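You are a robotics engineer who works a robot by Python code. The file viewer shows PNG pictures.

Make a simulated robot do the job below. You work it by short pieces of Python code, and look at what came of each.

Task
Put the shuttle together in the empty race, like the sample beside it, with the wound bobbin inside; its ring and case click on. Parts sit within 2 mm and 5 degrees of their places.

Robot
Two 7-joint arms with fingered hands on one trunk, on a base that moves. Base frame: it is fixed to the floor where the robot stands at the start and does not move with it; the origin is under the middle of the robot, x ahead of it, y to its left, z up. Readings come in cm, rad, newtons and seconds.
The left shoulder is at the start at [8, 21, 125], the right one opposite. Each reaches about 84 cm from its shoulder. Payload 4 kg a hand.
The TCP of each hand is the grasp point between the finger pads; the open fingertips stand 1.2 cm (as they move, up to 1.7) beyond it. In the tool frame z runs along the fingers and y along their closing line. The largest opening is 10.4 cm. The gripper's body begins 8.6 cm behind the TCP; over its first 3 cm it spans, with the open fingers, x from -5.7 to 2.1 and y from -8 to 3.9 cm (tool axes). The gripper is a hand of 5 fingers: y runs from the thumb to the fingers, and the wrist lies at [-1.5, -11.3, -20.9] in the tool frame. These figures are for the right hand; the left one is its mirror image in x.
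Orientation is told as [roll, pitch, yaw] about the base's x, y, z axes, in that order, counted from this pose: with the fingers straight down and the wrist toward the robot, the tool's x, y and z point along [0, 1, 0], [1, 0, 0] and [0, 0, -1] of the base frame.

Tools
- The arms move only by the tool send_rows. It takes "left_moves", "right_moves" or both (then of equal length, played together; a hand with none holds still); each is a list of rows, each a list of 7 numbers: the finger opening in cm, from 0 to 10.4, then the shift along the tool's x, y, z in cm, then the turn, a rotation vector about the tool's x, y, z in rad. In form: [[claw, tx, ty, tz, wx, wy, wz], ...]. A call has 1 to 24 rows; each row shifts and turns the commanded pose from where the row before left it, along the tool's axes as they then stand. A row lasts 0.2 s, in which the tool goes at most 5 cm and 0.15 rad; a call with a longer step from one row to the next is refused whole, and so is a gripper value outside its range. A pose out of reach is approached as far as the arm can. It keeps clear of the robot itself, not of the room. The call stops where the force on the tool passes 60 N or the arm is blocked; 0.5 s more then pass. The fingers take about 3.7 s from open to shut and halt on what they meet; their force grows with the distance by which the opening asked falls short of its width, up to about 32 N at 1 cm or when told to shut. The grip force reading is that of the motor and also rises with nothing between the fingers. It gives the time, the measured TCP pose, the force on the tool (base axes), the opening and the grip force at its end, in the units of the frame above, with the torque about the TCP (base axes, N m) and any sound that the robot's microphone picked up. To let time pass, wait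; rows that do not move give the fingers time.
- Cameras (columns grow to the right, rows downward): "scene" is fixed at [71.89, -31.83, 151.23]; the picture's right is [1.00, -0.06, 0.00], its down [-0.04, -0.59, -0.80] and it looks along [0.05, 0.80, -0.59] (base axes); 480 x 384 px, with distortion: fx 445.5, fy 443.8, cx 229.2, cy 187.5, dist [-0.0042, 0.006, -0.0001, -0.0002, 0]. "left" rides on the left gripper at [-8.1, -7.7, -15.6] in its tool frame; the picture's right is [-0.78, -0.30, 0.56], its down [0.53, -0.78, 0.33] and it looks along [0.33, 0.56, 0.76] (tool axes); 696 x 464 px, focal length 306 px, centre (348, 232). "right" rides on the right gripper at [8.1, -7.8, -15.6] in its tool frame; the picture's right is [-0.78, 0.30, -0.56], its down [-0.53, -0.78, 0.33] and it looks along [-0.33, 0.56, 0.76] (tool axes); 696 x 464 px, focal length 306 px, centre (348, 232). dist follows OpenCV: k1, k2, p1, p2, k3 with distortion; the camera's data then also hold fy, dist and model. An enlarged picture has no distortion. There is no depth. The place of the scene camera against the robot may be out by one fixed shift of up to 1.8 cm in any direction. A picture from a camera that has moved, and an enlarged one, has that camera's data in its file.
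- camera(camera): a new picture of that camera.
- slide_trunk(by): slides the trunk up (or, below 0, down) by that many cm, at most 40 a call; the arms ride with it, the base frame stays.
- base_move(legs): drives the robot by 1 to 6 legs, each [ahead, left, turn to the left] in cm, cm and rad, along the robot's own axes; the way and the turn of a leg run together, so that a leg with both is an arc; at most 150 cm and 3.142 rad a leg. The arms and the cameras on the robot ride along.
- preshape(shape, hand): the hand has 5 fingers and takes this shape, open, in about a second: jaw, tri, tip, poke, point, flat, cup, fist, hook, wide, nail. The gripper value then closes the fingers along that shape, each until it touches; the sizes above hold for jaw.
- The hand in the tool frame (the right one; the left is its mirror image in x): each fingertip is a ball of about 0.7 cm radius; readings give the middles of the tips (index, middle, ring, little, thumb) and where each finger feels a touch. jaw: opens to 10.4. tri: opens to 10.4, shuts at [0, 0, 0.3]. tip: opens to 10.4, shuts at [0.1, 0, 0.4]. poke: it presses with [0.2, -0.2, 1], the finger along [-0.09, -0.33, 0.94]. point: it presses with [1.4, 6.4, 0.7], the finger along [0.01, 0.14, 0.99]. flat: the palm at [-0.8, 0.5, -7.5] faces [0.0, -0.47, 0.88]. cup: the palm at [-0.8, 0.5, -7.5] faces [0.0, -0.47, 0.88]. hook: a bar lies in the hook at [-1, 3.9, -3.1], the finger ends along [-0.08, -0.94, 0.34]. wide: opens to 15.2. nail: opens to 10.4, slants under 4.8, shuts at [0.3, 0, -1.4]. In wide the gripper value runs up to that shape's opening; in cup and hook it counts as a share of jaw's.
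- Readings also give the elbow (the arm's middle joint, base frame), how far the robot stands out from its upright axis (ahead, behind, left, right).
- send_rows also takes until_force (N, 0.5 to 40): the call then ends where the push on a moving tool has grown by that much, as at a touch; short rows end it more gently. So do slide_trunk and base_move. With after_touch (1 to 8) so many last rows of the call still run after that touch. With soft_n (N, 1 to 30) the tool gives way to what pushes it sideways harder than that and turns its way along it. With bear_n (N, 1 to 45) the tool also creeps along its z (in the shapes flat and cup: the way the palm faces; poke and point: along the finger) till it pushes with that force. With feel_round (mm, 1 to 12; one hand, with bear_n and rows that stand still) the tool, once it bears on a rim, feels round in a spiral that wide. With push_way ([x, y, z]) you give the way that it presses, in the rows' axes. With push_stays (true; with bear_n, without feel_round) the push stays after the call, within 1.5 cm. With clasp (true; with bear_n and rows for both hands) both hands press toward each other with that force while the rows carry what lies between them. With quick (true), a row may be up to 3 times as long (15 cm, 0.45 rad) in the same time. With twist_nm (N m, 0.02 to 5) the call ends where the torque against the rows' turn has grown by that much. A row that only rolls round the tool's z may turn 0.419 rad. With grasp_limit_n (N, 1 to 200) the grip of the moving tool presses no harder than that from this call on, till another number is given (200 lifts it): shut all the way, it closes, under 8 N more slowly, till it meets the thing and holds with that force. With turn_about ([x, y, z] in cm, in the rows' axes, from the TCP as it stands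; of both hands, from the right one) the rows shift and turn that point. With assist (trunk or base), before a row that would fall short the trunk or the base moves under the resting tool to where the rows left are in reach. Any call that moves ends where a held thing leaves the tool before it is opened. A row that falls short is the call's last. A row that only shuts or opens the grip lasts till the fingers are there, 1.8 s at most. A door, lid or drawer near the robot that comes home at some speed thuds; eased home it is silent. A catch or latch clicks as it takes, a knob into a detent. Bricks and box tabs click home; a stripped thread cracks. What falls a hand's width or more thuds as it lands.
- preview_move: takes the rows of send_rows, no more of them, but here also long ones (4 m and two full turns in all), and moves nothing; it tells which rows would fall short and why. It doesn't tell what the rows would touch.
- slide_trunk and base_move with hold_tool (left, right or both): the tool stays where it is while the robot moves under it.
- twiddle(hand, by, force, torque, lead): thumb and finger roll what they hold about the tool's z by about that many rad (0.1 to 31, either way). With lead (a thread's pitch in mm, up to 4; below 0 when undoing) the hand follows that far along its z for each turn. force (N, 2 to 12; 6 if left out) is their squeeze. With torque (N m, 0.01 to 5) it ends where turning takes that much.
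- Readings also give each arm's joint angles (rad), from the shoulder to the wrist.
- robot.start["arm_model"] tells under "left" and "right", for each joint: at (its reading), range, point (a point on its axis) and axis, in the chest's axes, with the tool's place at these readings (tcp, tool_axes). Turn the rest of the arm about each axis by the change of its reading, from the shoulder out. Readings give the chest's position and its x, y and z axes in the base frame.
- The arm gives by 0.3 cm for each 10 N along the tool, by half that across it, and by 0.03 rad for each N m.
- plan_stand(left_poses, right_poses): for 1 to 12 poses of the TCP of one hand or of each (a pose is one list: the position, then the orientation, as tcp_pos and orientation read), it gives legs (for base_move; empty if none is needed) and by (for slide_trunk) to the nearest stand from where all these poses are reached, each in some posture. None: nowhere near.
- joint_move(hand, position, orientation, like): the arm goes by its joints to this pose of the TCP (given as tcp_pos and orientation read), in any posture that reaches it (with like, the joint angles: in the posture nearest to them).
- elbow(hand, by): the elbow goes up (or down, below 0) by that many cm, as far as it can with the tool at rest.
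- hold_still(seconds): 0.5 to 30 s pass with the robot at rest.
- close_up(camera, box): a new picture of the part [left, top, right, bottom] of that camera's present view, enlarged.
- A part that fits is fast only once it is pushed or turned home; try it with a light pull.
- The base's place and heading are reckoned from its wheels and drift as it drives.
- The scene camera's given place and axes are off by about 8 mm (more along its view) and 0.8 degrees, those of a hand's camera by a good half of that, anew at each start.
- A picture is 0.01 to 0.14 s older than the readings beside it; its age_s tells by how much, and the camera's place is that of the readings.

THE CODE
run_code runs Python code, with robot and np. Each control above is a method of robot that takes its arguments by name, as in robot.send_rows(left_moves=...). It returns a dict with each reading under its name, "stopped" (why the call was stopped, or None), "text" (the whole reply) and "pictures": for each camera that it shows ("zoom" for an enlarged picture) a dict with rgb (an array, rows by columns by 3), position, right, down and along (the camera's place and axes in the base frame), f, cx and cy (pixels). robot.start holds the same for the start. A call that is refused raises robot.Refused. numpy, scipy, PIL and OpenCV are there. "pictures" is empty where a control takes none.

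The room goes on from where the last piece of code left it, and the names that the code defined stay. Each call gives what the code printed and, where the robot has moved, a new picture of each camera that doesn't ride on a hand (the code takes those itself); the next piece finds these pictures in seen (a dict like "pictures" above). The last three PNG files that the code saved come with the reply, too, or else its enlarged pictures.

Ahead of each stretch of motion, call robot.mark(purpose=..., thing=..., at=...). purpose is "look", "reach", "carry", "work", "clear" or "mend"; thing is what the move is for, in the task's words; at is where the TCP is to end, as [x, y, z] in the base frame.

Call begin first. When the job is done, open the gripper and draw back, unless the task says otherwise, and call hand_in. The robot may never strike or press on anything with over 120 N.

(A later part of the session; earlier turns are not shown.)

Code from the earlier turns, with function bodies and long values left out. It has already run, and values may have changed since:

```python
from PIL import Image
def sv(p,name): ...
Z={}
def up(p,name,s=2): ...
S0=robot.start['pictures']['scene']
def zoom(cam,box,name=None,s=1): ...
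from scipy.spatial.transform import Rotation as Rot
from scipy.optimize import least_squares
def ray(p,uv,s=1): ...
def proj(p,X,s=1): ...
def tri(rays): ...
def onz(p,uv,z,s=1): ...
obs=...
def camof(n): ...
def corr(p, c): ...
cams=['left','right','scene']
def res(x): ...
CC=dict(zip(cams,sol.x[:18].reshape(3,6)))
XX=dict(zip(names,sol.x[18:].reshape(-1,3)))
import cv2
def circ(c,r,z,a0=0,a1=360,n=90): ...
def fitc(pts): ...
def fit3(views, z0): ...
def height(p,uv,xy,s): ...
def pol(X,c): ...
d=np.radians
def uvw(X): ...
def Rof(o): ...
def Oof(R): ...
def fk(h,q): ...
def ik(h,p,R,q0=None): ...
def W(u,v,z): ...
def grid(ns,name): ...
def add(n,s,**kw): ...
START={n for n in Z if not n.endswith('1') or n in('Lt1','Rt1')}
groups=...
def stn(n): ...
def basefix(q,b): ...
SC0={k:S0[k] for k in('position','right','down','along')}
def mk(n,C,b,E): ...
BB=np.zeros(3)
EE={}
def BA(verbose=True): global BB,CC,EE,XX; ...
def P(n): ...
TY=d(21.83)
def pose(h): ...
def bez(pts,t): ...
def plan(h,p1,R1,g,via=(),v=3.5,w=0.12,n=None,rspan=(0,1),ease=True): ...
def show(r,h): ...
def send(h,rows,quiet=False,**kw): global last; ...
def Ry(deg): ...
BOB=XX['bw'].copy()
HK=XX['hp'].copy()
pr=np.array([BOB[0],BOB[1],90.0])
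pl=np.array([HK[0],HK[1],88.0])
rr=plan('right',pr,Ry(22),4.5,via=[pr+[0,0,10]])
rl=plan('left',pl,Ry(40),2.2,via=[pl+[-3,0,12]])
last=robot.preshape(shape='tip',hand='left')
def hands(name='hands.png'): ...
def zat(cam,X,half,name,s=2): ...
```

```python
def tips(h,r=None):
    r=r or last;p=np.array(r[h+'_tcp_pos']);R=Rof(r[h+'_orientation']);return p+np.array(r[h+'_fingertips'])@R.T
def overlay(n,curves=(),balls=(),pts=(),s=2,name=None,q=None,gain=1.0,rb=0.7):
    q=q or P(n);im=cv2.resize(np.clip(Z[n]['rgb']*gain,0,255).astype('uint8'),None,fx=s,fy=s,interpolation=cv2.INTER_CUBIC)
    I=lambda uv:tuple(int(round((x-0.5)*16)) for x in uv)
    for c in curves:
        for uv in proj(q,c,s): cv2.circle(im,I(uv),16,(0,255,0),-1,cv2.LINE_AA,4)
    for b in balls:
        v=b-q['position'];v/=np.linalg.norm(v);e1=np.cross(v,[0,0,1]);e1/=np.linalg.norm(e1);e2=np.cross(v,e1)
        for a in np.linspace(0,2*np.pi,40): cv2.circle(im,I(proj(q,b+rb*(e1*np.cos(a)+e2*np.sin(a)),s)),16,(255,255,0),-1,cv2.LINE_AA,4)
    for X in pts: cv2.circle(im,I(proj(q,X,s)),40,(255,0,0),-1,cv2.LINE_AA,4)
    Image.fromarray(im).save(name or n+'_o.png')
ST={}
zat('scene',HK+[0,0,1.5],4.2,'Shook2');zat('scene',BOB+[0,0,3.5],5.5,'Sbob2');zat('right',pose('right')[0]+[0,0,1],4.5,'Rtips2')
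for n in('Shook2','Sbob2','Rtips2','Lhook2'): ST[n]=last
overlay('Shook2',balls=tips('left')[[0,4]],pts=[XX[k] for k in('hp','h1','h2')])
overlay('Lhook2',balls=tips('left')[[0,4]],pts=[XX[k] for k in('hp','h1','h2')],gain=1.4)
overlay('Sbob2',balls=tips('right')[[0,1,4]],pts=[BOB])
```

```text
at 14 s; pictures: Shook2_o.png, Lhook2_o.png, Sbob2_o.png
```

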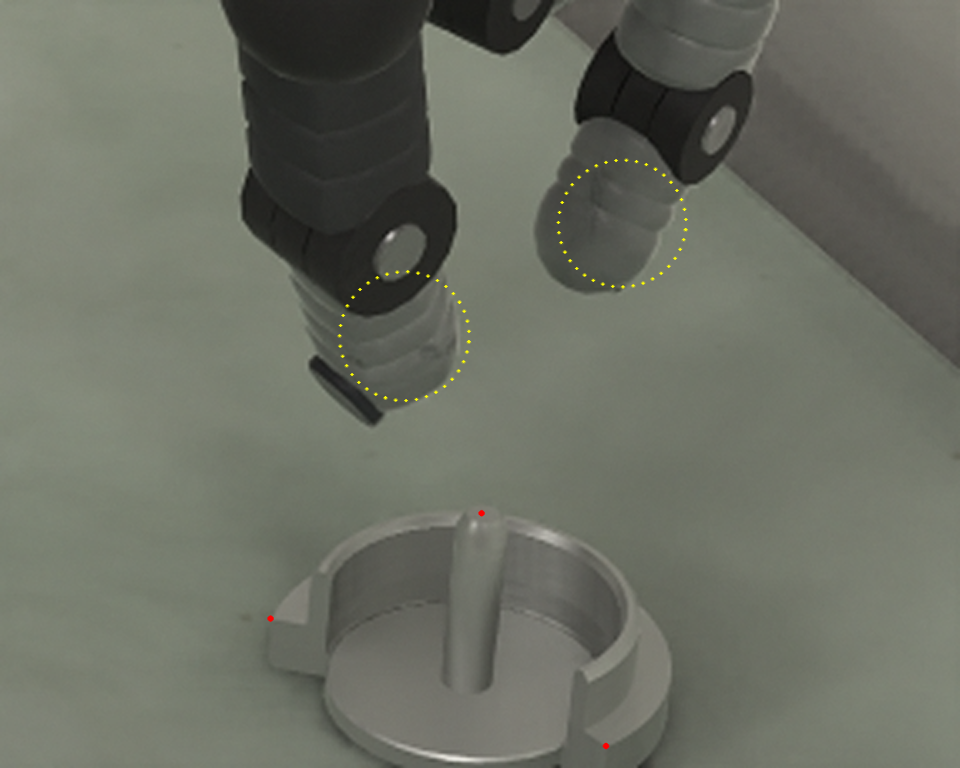

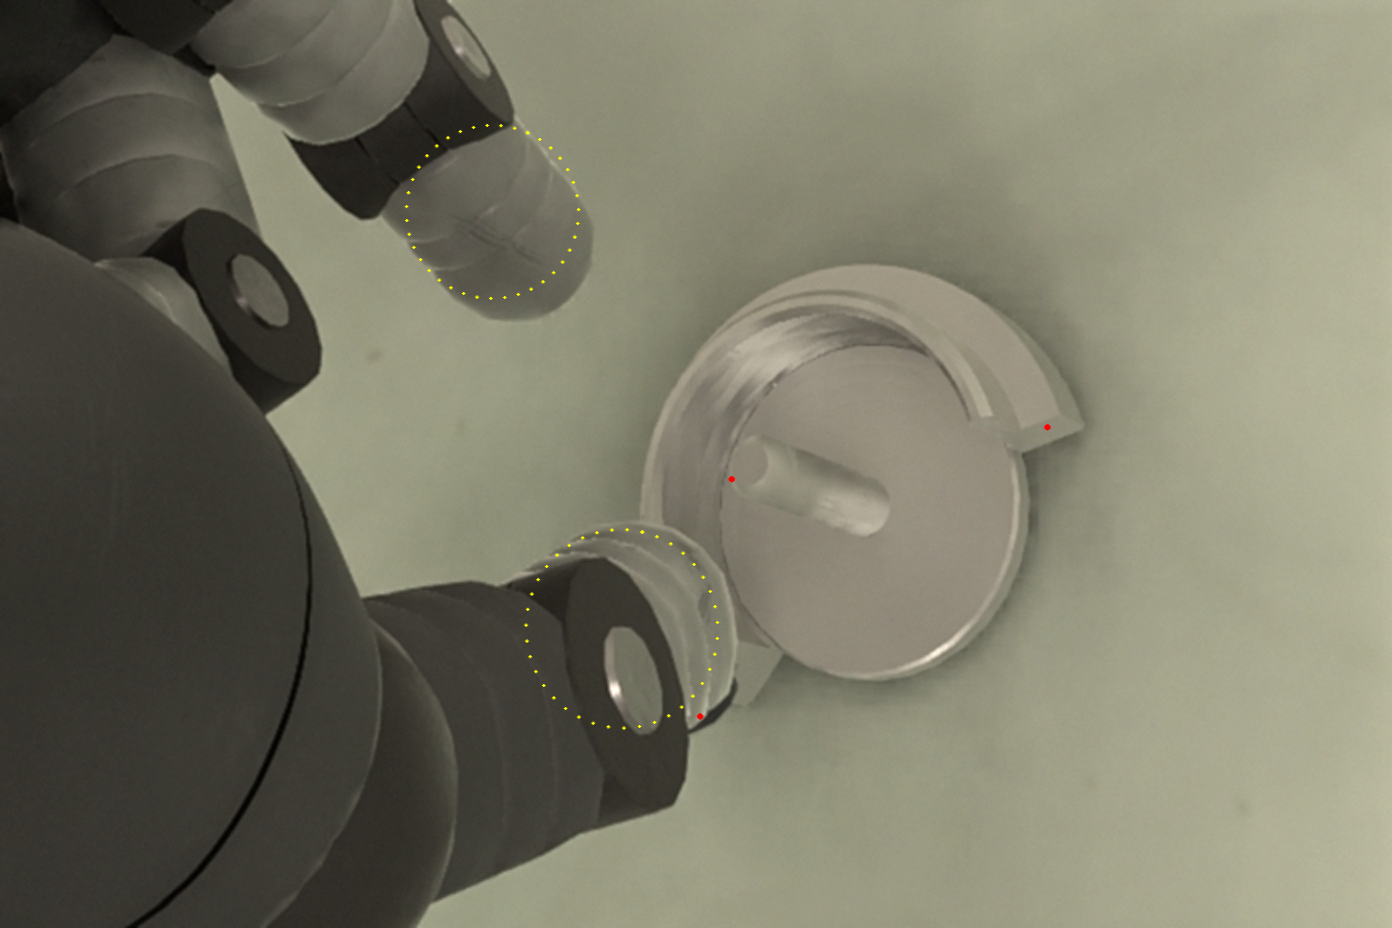

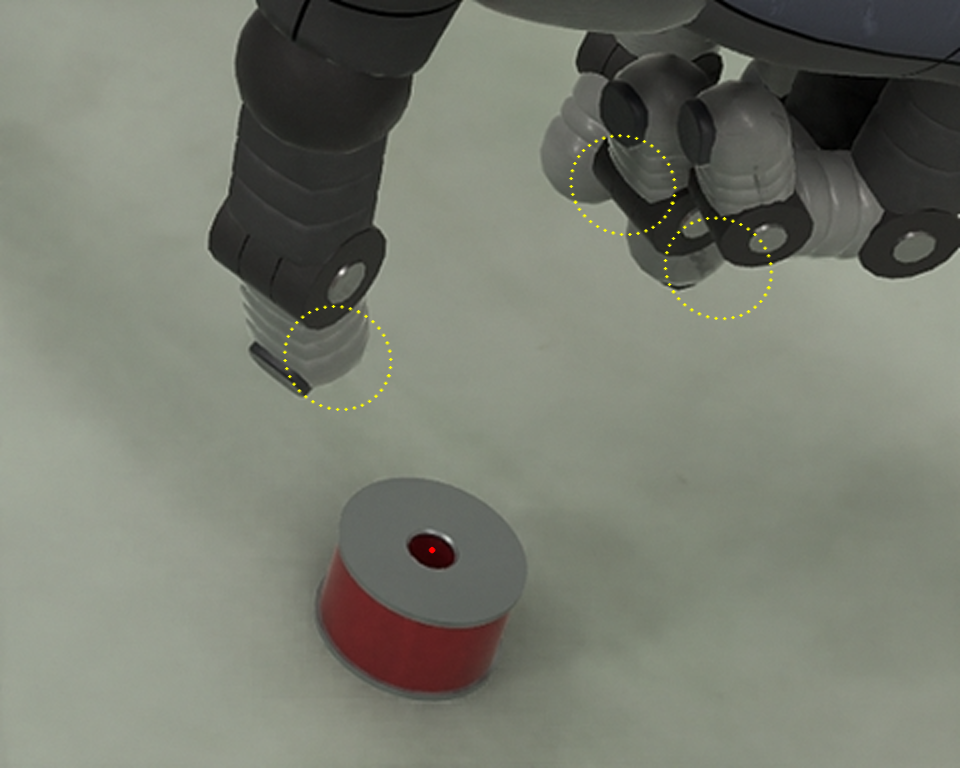

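View /workdir/runs/start0/Rtips2.png

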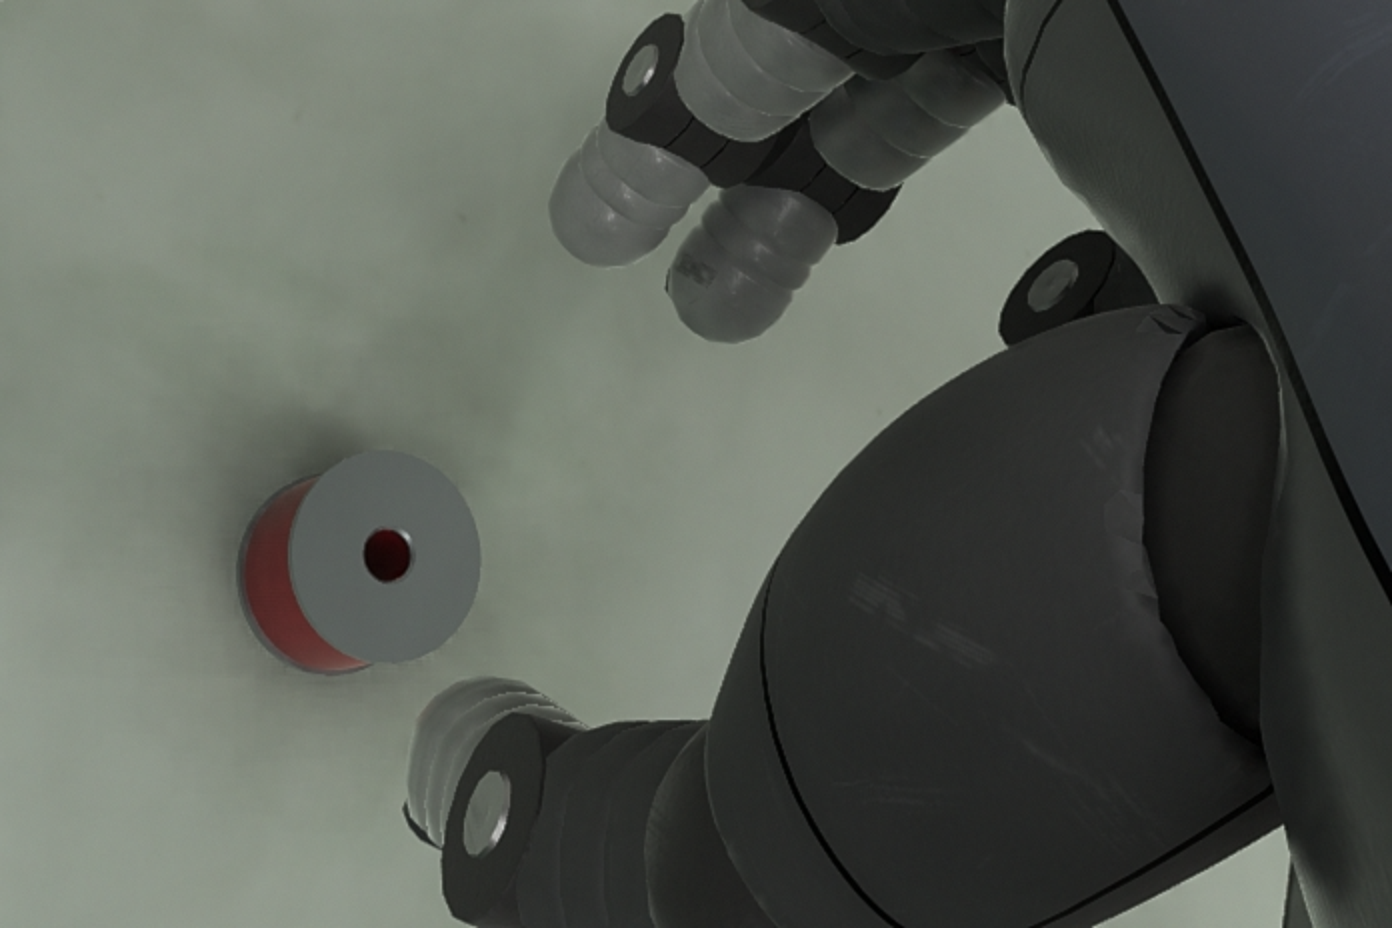

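```python
add('Lhook2',2,hp=(750,463),h2=(1060,416),h2i=(1020,429),li2=(512,238),lt2=(640,620))
add('Shook2',2,li2=(597,231),lt2=(393,345))
add('Sbob2',2,ri2=(591,154),rm2=(678,235),rt2=(316,335),sp5=(681,480))
add('Rtips2',2,ri2=(611,204),rm2=(731,279),rt2=(486,758),bw=(388,555))
obs.pop('sp5')
PRI={}
def tipv(h,i,r=None):
    r=r or last;return tips(h,r)[i]+Rof(r[h+'_orientation'])@np.array([0,0.08 if i==4 else -0.1,0.03])
PRI.update(li2=tipv('left',0),lt2=tipv('left',4),ri2=tipv('right',0),rm2=tipv('right',1),rt2=tipv('right',4))
def BA(verbose=True):
    global CC,BB,EE,XX
    names=[k for k in obs if len({stn(o[0]) for o in obs[k]})>1]
    pics=sorted({o[0] for k in names for o in obs[k]})
    sts=sorted({stn(n) for n in pics if camof(n)!='scene'})
    per={n:([names.index(k) for k in names for o in obs[k] if o[0]==n],np.array([np.array(o[1])/o[2] for k in names for o in obs[k] if o[0]==n])) for n in pics}
    sg=np.array([0.04 if k in PRI else 0.015 for k in names])
    X0=np.array([tri([ray(mk(n,CC,BB,EE),uv,s) for n,uv,s in obs[k]])[0] for k in names])
    def un(x): return dict(zip(cams,x[:18].reshape(3,6))),x[18:21],dict(zip(sts,x[21:21+6*len(sts)].reshape(-1,6))),x[21+6*len(sts):].reshape(-1,3)
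    def res(x):
        C,b,E,X=un(x);r=[]
        for n in pics:
            q=mk(n,C,b,E);i,uv=per[n]
            dist=np.linalg.norm(X[i]-q['position'],axis=1)[:,None]
            r.append(((proj(q,X[i])-uv)/q['f']/np.hypot(0.0003,sg[i][:,None]/dist)).ravel())
        for g in groups:
            z=np.array([X[names.index(k),2] for k in g if k in names]); r.append((z-z.mean())/0.015)
        for c,(sp,sr) in zip(cams,[(0.3,0.005),(0.3,0.005),(1.5,0.012)]): r+=[C[c][:3]/sp,C[c][3:]/sr]
        r.append(b/[1,1,0.02])
        for e in E.values(): r+=[e[:3]/0.08,e[3:]/0.002]
        for k,v in PRI.items(): r.append((X[names.index(k)]-v)/0.12)
        return np.concatenate(r)
    sol=least_squares(res,np.r_[np.concatenate([CC[c] for c in cams]),BB,np.concatenate([EE.get(s,np.zeros(6)) for s in sts]),X0.ravel()],loss='soft_l1',f_scale=2,x_scale='jac')
    CC,BB,EE,X=un(sol.x);XX=dict(zip(names,X))
    print('cost',sol.cost,CC,BB)
    if verbose:
        for s in sts: print([float(v) if i else v for i,v in enumerate(s)],EE[s])
        for k in names: print(k,XX[k],[round(float(np.linalg.norm(proj(P(n),XX[k],s)-uv)),1) for n,uv,s in obs[k]],(XX[k]-PRI[k]) if k in PRI else '')
BA()
```

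```text
cost 34.92909345990245 {'left': array([ 0.011, -0.132, -0.468, -0.004, -0.001, -0.002]), 'right': array([ 0.198, -0.004, -0.154, -0.002,  0.004,  0.   ]), 'scene': array([-1.453,  1.552, -1.097,  0.002,  0.019,  0.001])} [-0.202 -0.092 -0.014]
['left', 33.76, 33.85, 131.65] [-0.04   0.006 -0.026 -0.     0.    -0.001]
['left', 55.16, 60.54, 131.78] [ 0.014  0.021  0.025 -0.001 -0.001  0.001]
['left', 92.25, 53.7, 103.66] [ 0.026 -0.036 -0.026  0.     0.001 -0.   ]
['right', 41.48, 11.51, 123.11] [ 0.027  0.005  0.004 -0.001  0.001  0.   ]
['right', 70.58, 42.5, 123.1] [-0.013 -0.015 -0.017  0.001 -0.001  0.   ]
['right', 93.99, 24.27, 105.68] [ 0.     0.009  0.003  0.    -0.    -0.   ]
sA [65.307 35.503 82.987] [0.4, 0.1, 0.2] 
sB [69.167 25.832 82.984] [0.2, 0.0, 0.2] 
sC [76.984 28.957 82.983] [3.1, 1.7, 0.5, 0.8] 
sD [73.12  38.625 82.988] [0.7, 0.3, 0.4] 
pA [64.304 35.902 82.659] [2.3, 0.8, 1.0] 
pB [68.757 24.827 82.65 ] [1.5, 0.6, 0.8] 
pC [77.969 28.515 82.654] [0.4, 0.2, 0.5] 
pD [73.525 39.603 82.66 ] [1.0, 0.3] 
d1o [69.436 33.793 87.49 ] [1.0, 0.2, 1.2, 0.9] 
d1i [69.857 33.4   87.488] [0.8, 0.3, 5.1, 1.1] 
d2i [71.03  30.459 87.493] [0.3, 0.5, 1.5, 0.4] 
d2o [70.987 29.89  87.489] [0.5, 0.6, 1.5, 0.3] 
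tA [61.199 56.467 82.986] [0.4, 0.4, 0.2] 
tB [65.082 46.818 82.985] [0.6, 0.5, 0.3, 0.5] 
tC [72.887 49.95  82.984] [0.8, 0.8, 0.5, 0.1] 
bw [104.372  19.207  83.678] [0.3, 0.4, 0.0, 0.1] 
be [95.082 14.379 83.676] [0.8, 0.5, 0.4] 
ch [84.476 43.787 84.009] [1.3, 2.8, 0.9, 1.1] 
cf1 [81.277 46.337 83.993] [0.4, 0.9, 0.7, 1.1] 
cf2 [81.556 46.67  83.99 ] [1.3, 1.6, 2.4, 2.7] 
speck [81.385 43.283 81.911] [1.2, 0.8, 0.7, 1.1] 
spin [67.058 53.182 89.484] [2.8, 2.2, 0.4] 
sp3 [80.702 29.227 81.898] [0.4, 0.6, 0.3] 
hp [93.318 64.998 84.438] [2.0, 0.9, 1.3, 1.0] 
h1 [91.168 65.825 82.553] [0.1, 0.6, 2.2] 
h2 [94.526 63.063 82.556] [1.6, 1.2, 1.3, 0.6] 
h1i [91.556 65.684 82.553] [0.1, 0.9, 2.1] 
h2i [94.328 63.403 82.559] [1.1, 0.9, 1.5, 1.1] 
sp4 [91.077 66.825 81.905] [0.7, 0.9, 1.0] 
li2 [94.474 65.832 87.641] [1.4, 1.1] [-0.033 -0.064 -0.062]
lt2 [91.826 63.687 87.635] [0.7, 2.8] [ 0.009 -0.064 -0.141]
ri2 [106.286  21.494  89.537] [1.2, 0.1] [0.032 0.075 0.098]
rm2 [106.99   19.914  89.503] [1.5, 1.1] [-0.044  0.088  0.111]
rt2 [101.122  18.448  89.52 ] [1.0, 1.0] [ 0.022  0.01  -0.101]
at 14 s; pictures: none, as the robot has not moved
```

```python
ZT=81.905;RC=np.mean([XX[k] for k in('sA','sB','sC','sD')],0)*[1,1,0];HK=XX['hp'].copy();BOB=XX['bw'].copy()
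mid=(XX['li2']+XX['lt2'])/2
p=pose('left')[0]+np.array([HK[0],HK[1],ZT+2.12])-mid
robot.mark(purpose='reach',thing='shuttle hook',at=p.tolist())
send('left',plan('left',p,Ry(40),1.25,v=0.9),until_force=4,grasp_limit_n=9);print(p)
zat('scene',HK+[0,0,-0.5],3.2,'Shook3');zat('left',HK+[0,0,-0.8],3.0,'Lhook3');ST['Lhook3']=last
overlay('Shook3',balls=[tipv('left',0),tipv('left',4)],pts=[XX[k] for k in('hp','h1','h2')])
overlay('Lhook3',balls=[tipv('left',0),tipv('left',4)],pts=[XX[k] for k in('hp','h1','h2')],gain=1.4)
```

```text
time: 15.7
left_tcp_pos: [93.23, 65.22, 84.52]
left_orientation: [0.004, -0.004, 0.702]
left_wrist_force: [0.6, 0.1, 0.9]
left_wrist_torque: [0.02, 0.0, 0.0]
left_finger_gap: 1.17
left_grasp_force: 0.0
left_shape: tip
left_fingertips: [[-0.08, 1.25, 0.42], [0.89, -0.41, -4.66], [2.44, -0.72, -5.48], [3.58, -0.79, -6.24], [0.02, -1.41, 0.31]]
left_joint angles: [0.33, 0.995, -0.991, 0.698, 0.361, -0.922, 0.733]
left_elbow: [53.34, 56.03, 107.53]
left joints allow a turn about the tool's z of: [1.047, -0.698]
stopped: None

[93.369 65.109 84.507]
at 16 s; pictures: scene, Lhook3.png, Shook3_o.png, Lhook3_o.png
```

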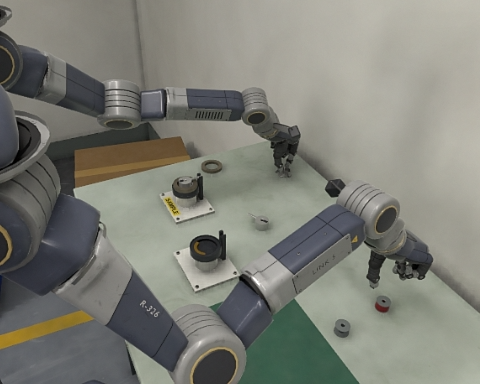

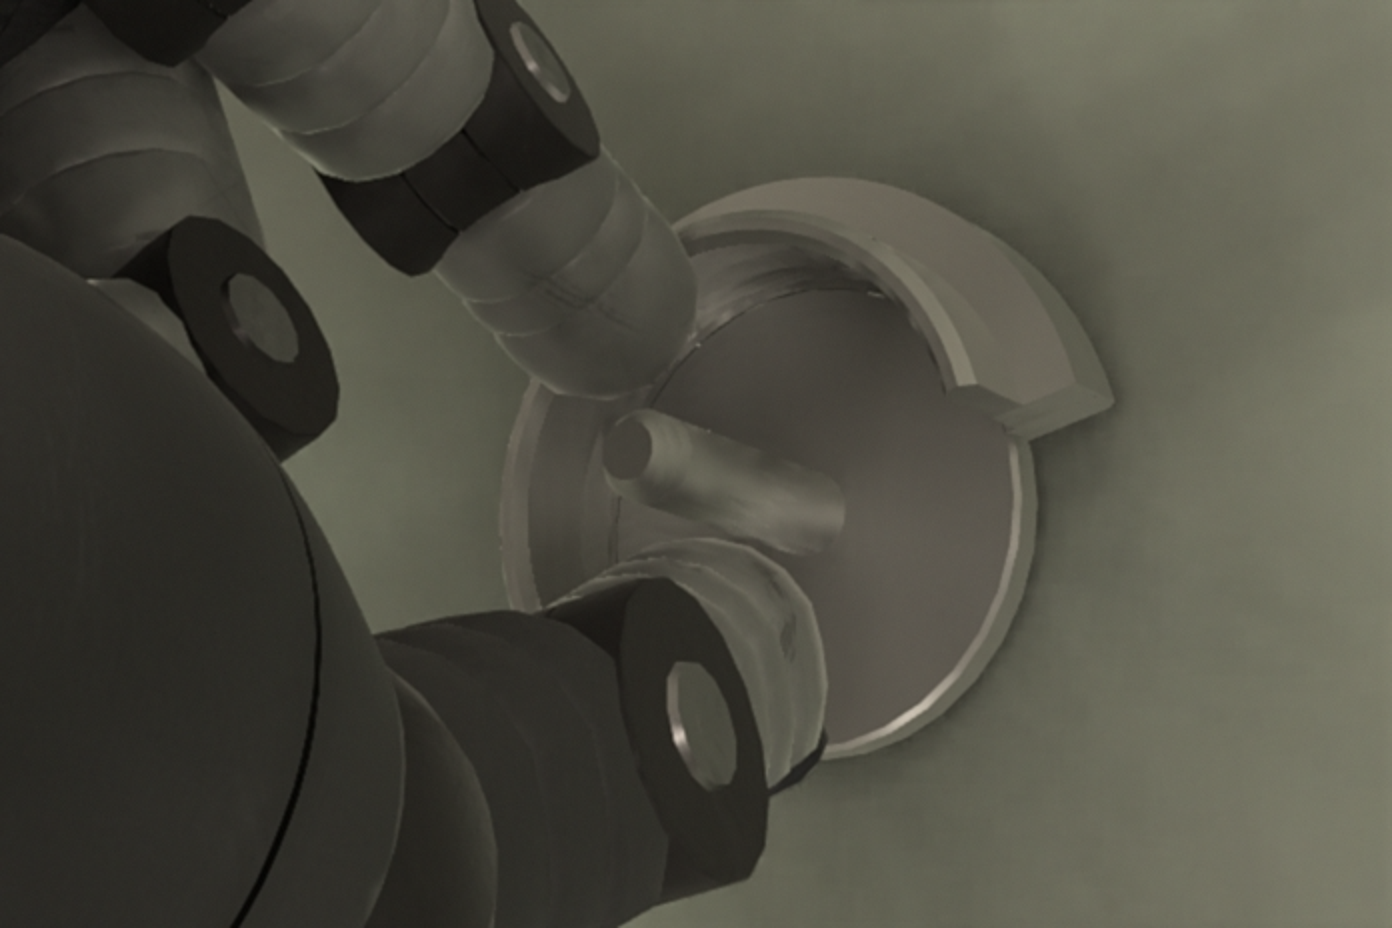

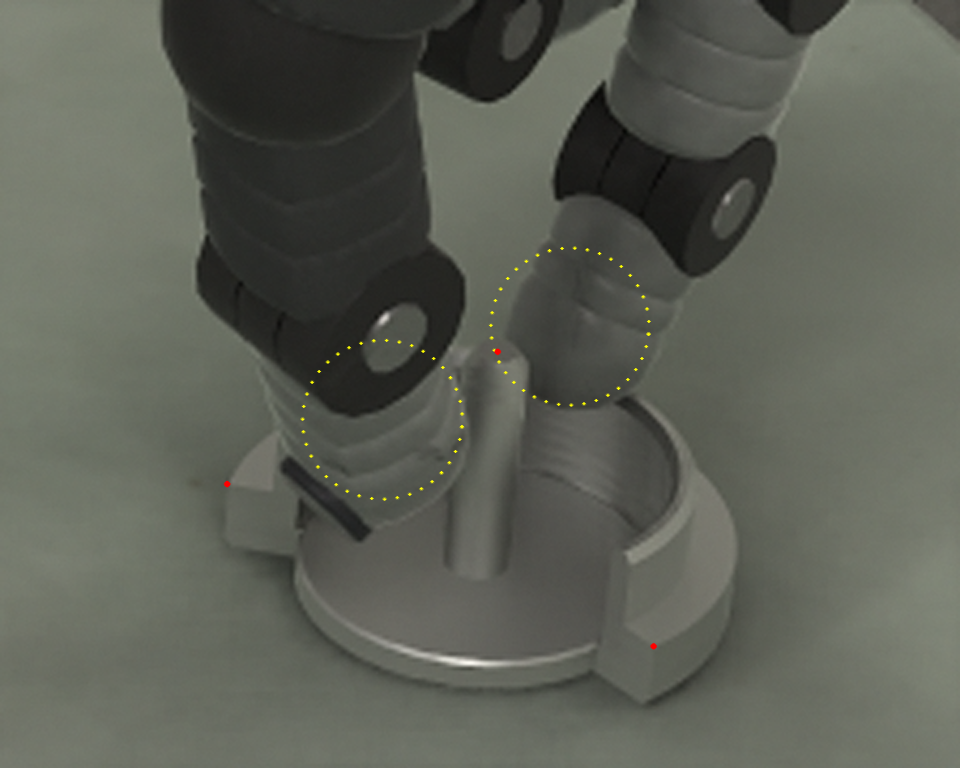

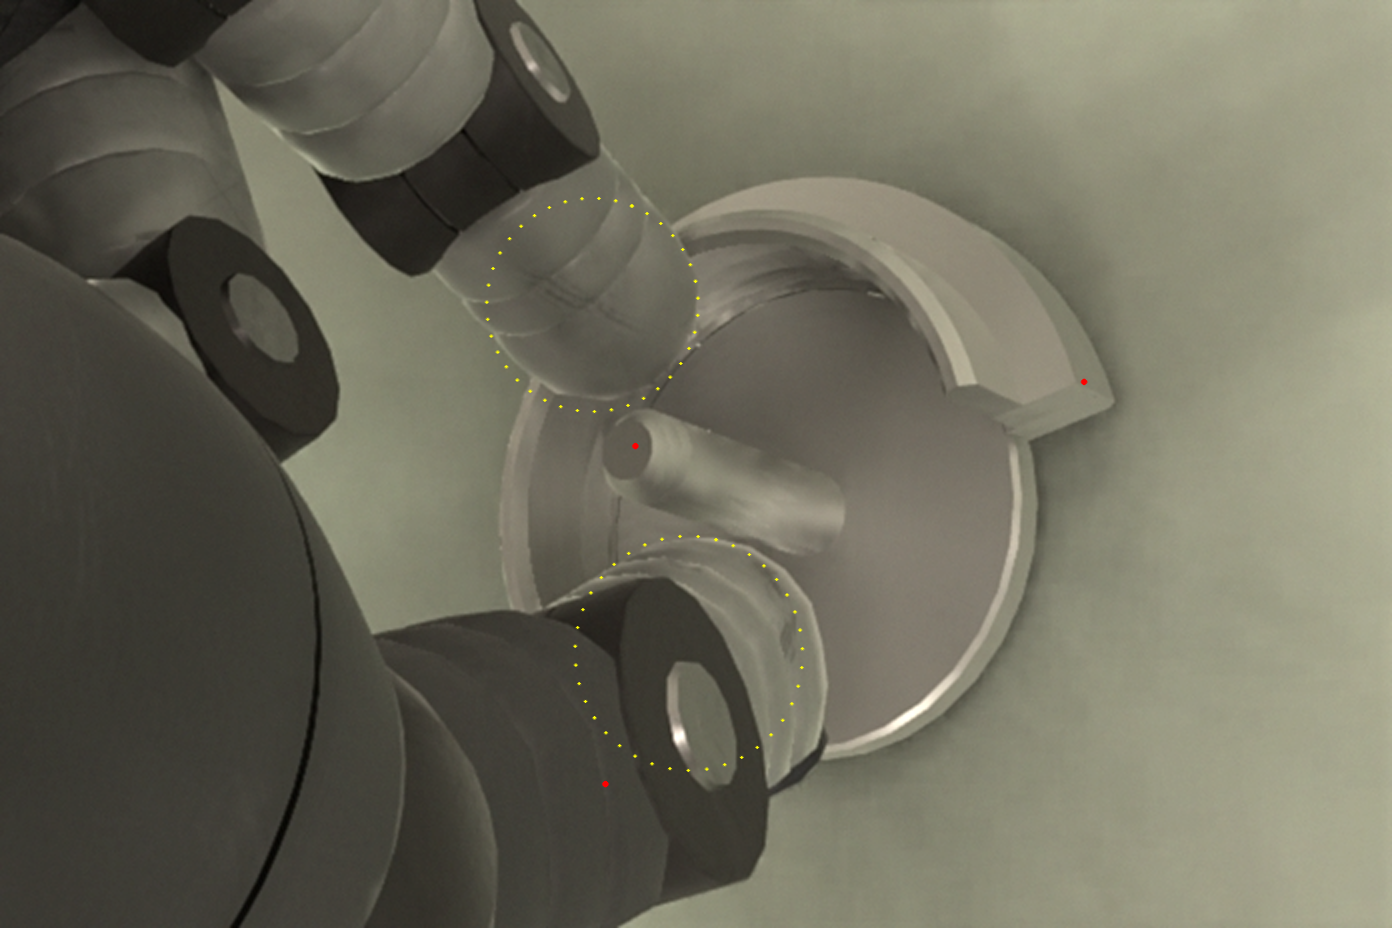

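```python
add('Lhook3',2,hp=(629,448),h2=(1076,382),h2i=(1019,405),li3=(599,298),lt3=(710,657))
add('Shook3',2,li3=(585,329),lt3=(387,438))
PRI.update(li3=tipv('left',0),lt3=tipv('left',4))
BA(False);R=pose('left')[1]
for k in('li3','lt3'): print(k,R.T@(XX[k]-XX['hp']),R.T@(PRI[k]-XX['hp']))
print(XX['hp'],XX['sp4'],EE[stn('Lhook3')])
```

```text
cost 37.418325312992145 {'left': array([-0.02 , -0.129, -0.518, -0.004, -0.001, -0.002]), 'right': array([ 0.203, -0.014, -0.192, -0.001,  0.004, -0.   ]), 'scene': array([-1.435,  1.543, -1.151,  0.002,  0.018,  0.001])} [-0.222 -0.124 -0.014]
li3 [0.025 1.236 0.355] [0.094 1.218 0.376]
lt3 [ 0.122 -1.326  0.349] [ 0.194 -1.262  0.266]
[93.291 65.043 84.445] [91.046 66.872 81.912] [ 0.023 -0.016 -0.021  0.     0.     0.   ]
at 16 s; pictures: none, as the robot has not moved
```

```python
send('left',[[0.9,-0.06,0.02,0.11,0,0,0],[0.9,-0.05,0.02,0.11,0,0,0],[0.9,0,0,0,0,0,0],[0,0,0,0,0,0,0],[0,0,0,0,0,0,0]],grasp_limit_n=9)
zat('scene',HK+[0,0,-0.5],3.2,'Shook4');zat('left',HK+[0,0,-0.8],3.0,'Lhook4');ST['Lhook4']=last
```

```text
time: 17.5
left_tcp_pos: [93.42, 65.04, 84.37]
left_orientation: [0.004, -0.006, 0.702]
left_wrist_force: [-0.5, 0.1, 0.1]
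left_mean force: [-0.02, 0.01, 0.36]
left_wrist_torque: [0.02, -0.01, 0.02]
left_finger_gap: 0.2
left_grasp_force: 9.1
left_shape: tip
left_fingertips: [[-0.09, 0.68, 0.39], [0.87, -0.48, -5.3], [2.44, -0.69, -6.04], [3.58, -0.86, -6.77], [-0.05, -0.95, 0.18]]
left_touch: [[-0.12, 0.17, 0.39], -, -, -, [-0.02, -0.28, 0.32]]
left_joint angles: [0.323, 0.997, -0.991, 0.686, 0.36, -0.915, 0.737]
left_elbow: [53.65, 56.17, 108.13]
left joints allow a turn about the tool's z of: [1.047, -0.698]
stopped: None
at 17 s; pictures: scene, Shook4.png, Lhook4.png
```

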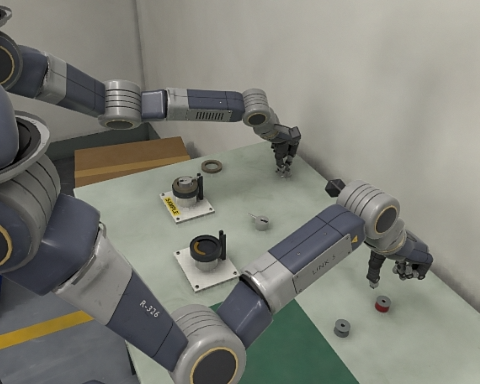

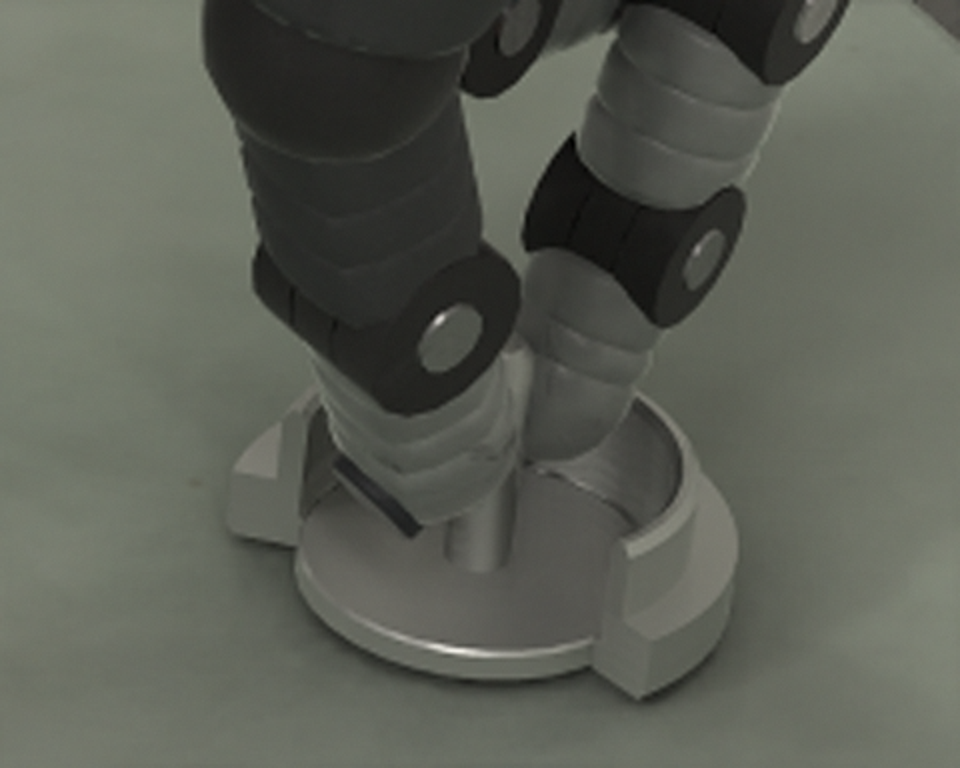

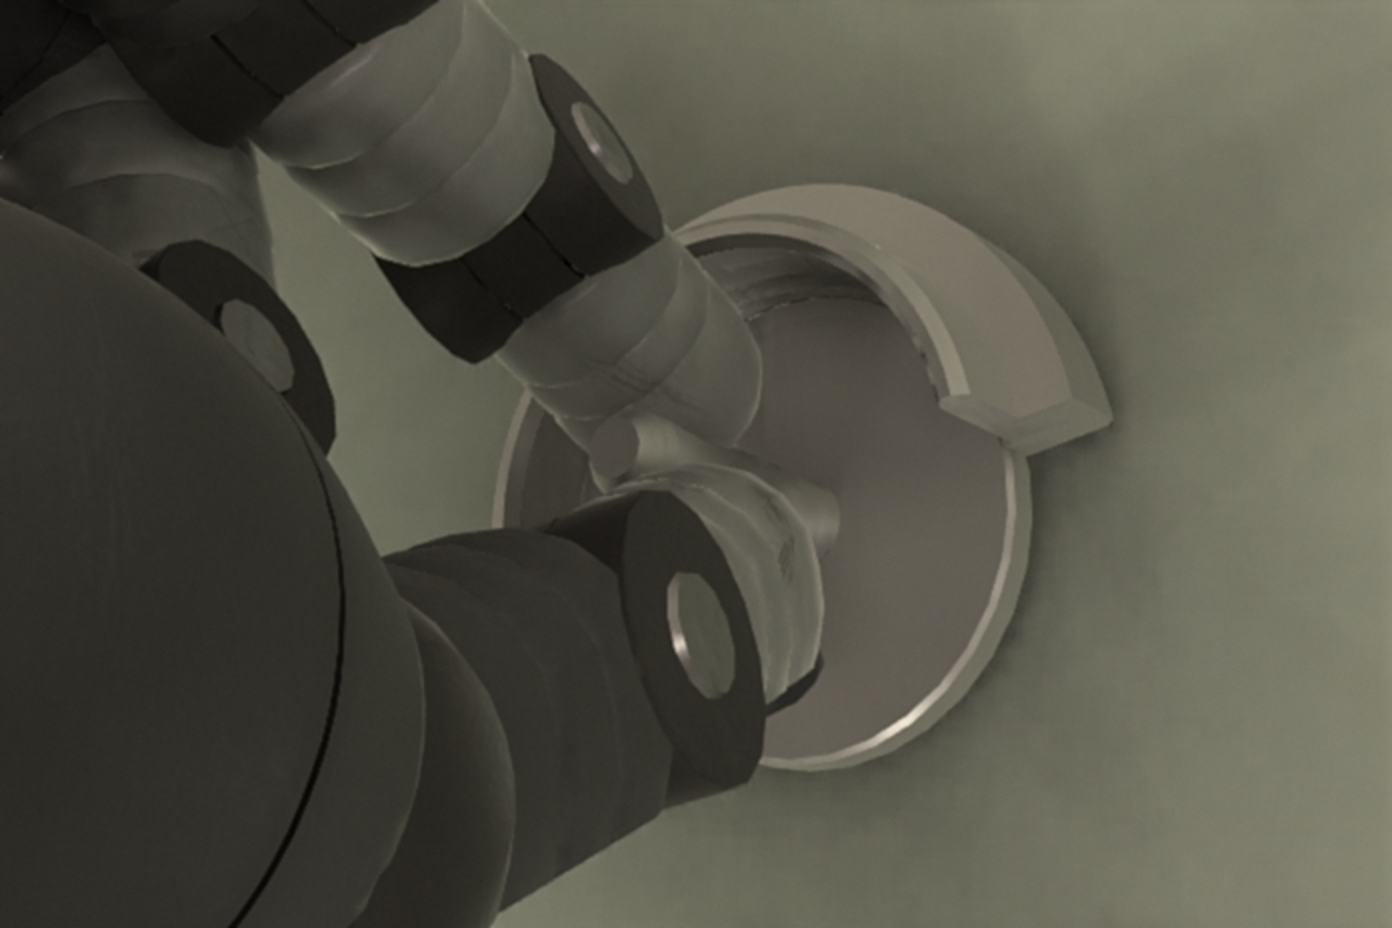

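```python
RC=np.mean([XX[k] for k in('sA','sB','sC','sD')],0)*[1,1,0]
def trace(h,rows):
    p,R=pose(h);out=[]
    for r_ in rows:
        p=p+R@np.array(r_[1:4]);R=R@Rot.from_rotvec(r_[4:]).as_matrix();out.append(p)
    return np.array(out)
p0=pose('left')[0];p1=RC+[0,0,91.3]
rows=plan('left',p1,Ry(11.3),0,via=[p0+[0,0,14],p1+[0,0,9],p1+[0,0,5]],v=3.2,rspan=(0.08,0.9))
t=trace('left',rows);print(np.c_[np.linalg.norm((t-W(3.75,0,0))[:,:2],axis=1),t[:,2]-2.5][-8:])
robot.mark(purpose='carry',thing='shuttle hook',at=(RC+[0,0,89.4]).tolist())
send('left',rows);print(p1)
zat('scene',RC+[0,0,89.0],3.4,'Srace5');zat('left',RC+[0,0,88.5],4.2,'Lrace5');ST['Lrace5']=last
zat('left',RC+[0,0,84],9,'Lwide5');
```

```text
[[ 7.45  94.76 ]
 [ 4.884 94.593]
 [ 2.827 94.2  ]
 [ 2.116 93.515]
 [ 2.893 92.435]
 [ 3.564 91.012]
 [ 3.737 89.709]
 [ 3.75  88.8  ]]
time: 22.6
left_tcp_pos: [71.13, 32.34, 91.54]
left_orientation: [-0.002, 0.007, 0.202]
left_wrist_force: [-0.6, 0.5, -0.4]
left_wrist_torque: [-0.01, 0.02, -0.01]
left_finger_gap: 0.2
left_grasp_force: 8.7
left_shape: tip
left_fingertips: [[-0.09, 0.68, 0.39], [0.79, -0.2, -5.86], [2.52, -0.46, -6.69], [3.68, -0.58, -7.09], [-0.02, -0.81, 0.26]]
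left_touch: [[-0.11, 0.28, 0.37], -, -, -, [-0.14, -0.36, 0.32]]
left_joint angles: [0.581, 0.548, -1.569, 2.046, 0.051, -1.623, 0.946]
left_elbow: [43.21, 52.58, 99.4]
left joints allow a turn about the tool's z of: [4.189, -0.524]
stopped: None

[71.116 32.24  91.3  ]
at 23 s; pictures: scene, Srace5.png, Lrace5.png, Lwide5.png
```

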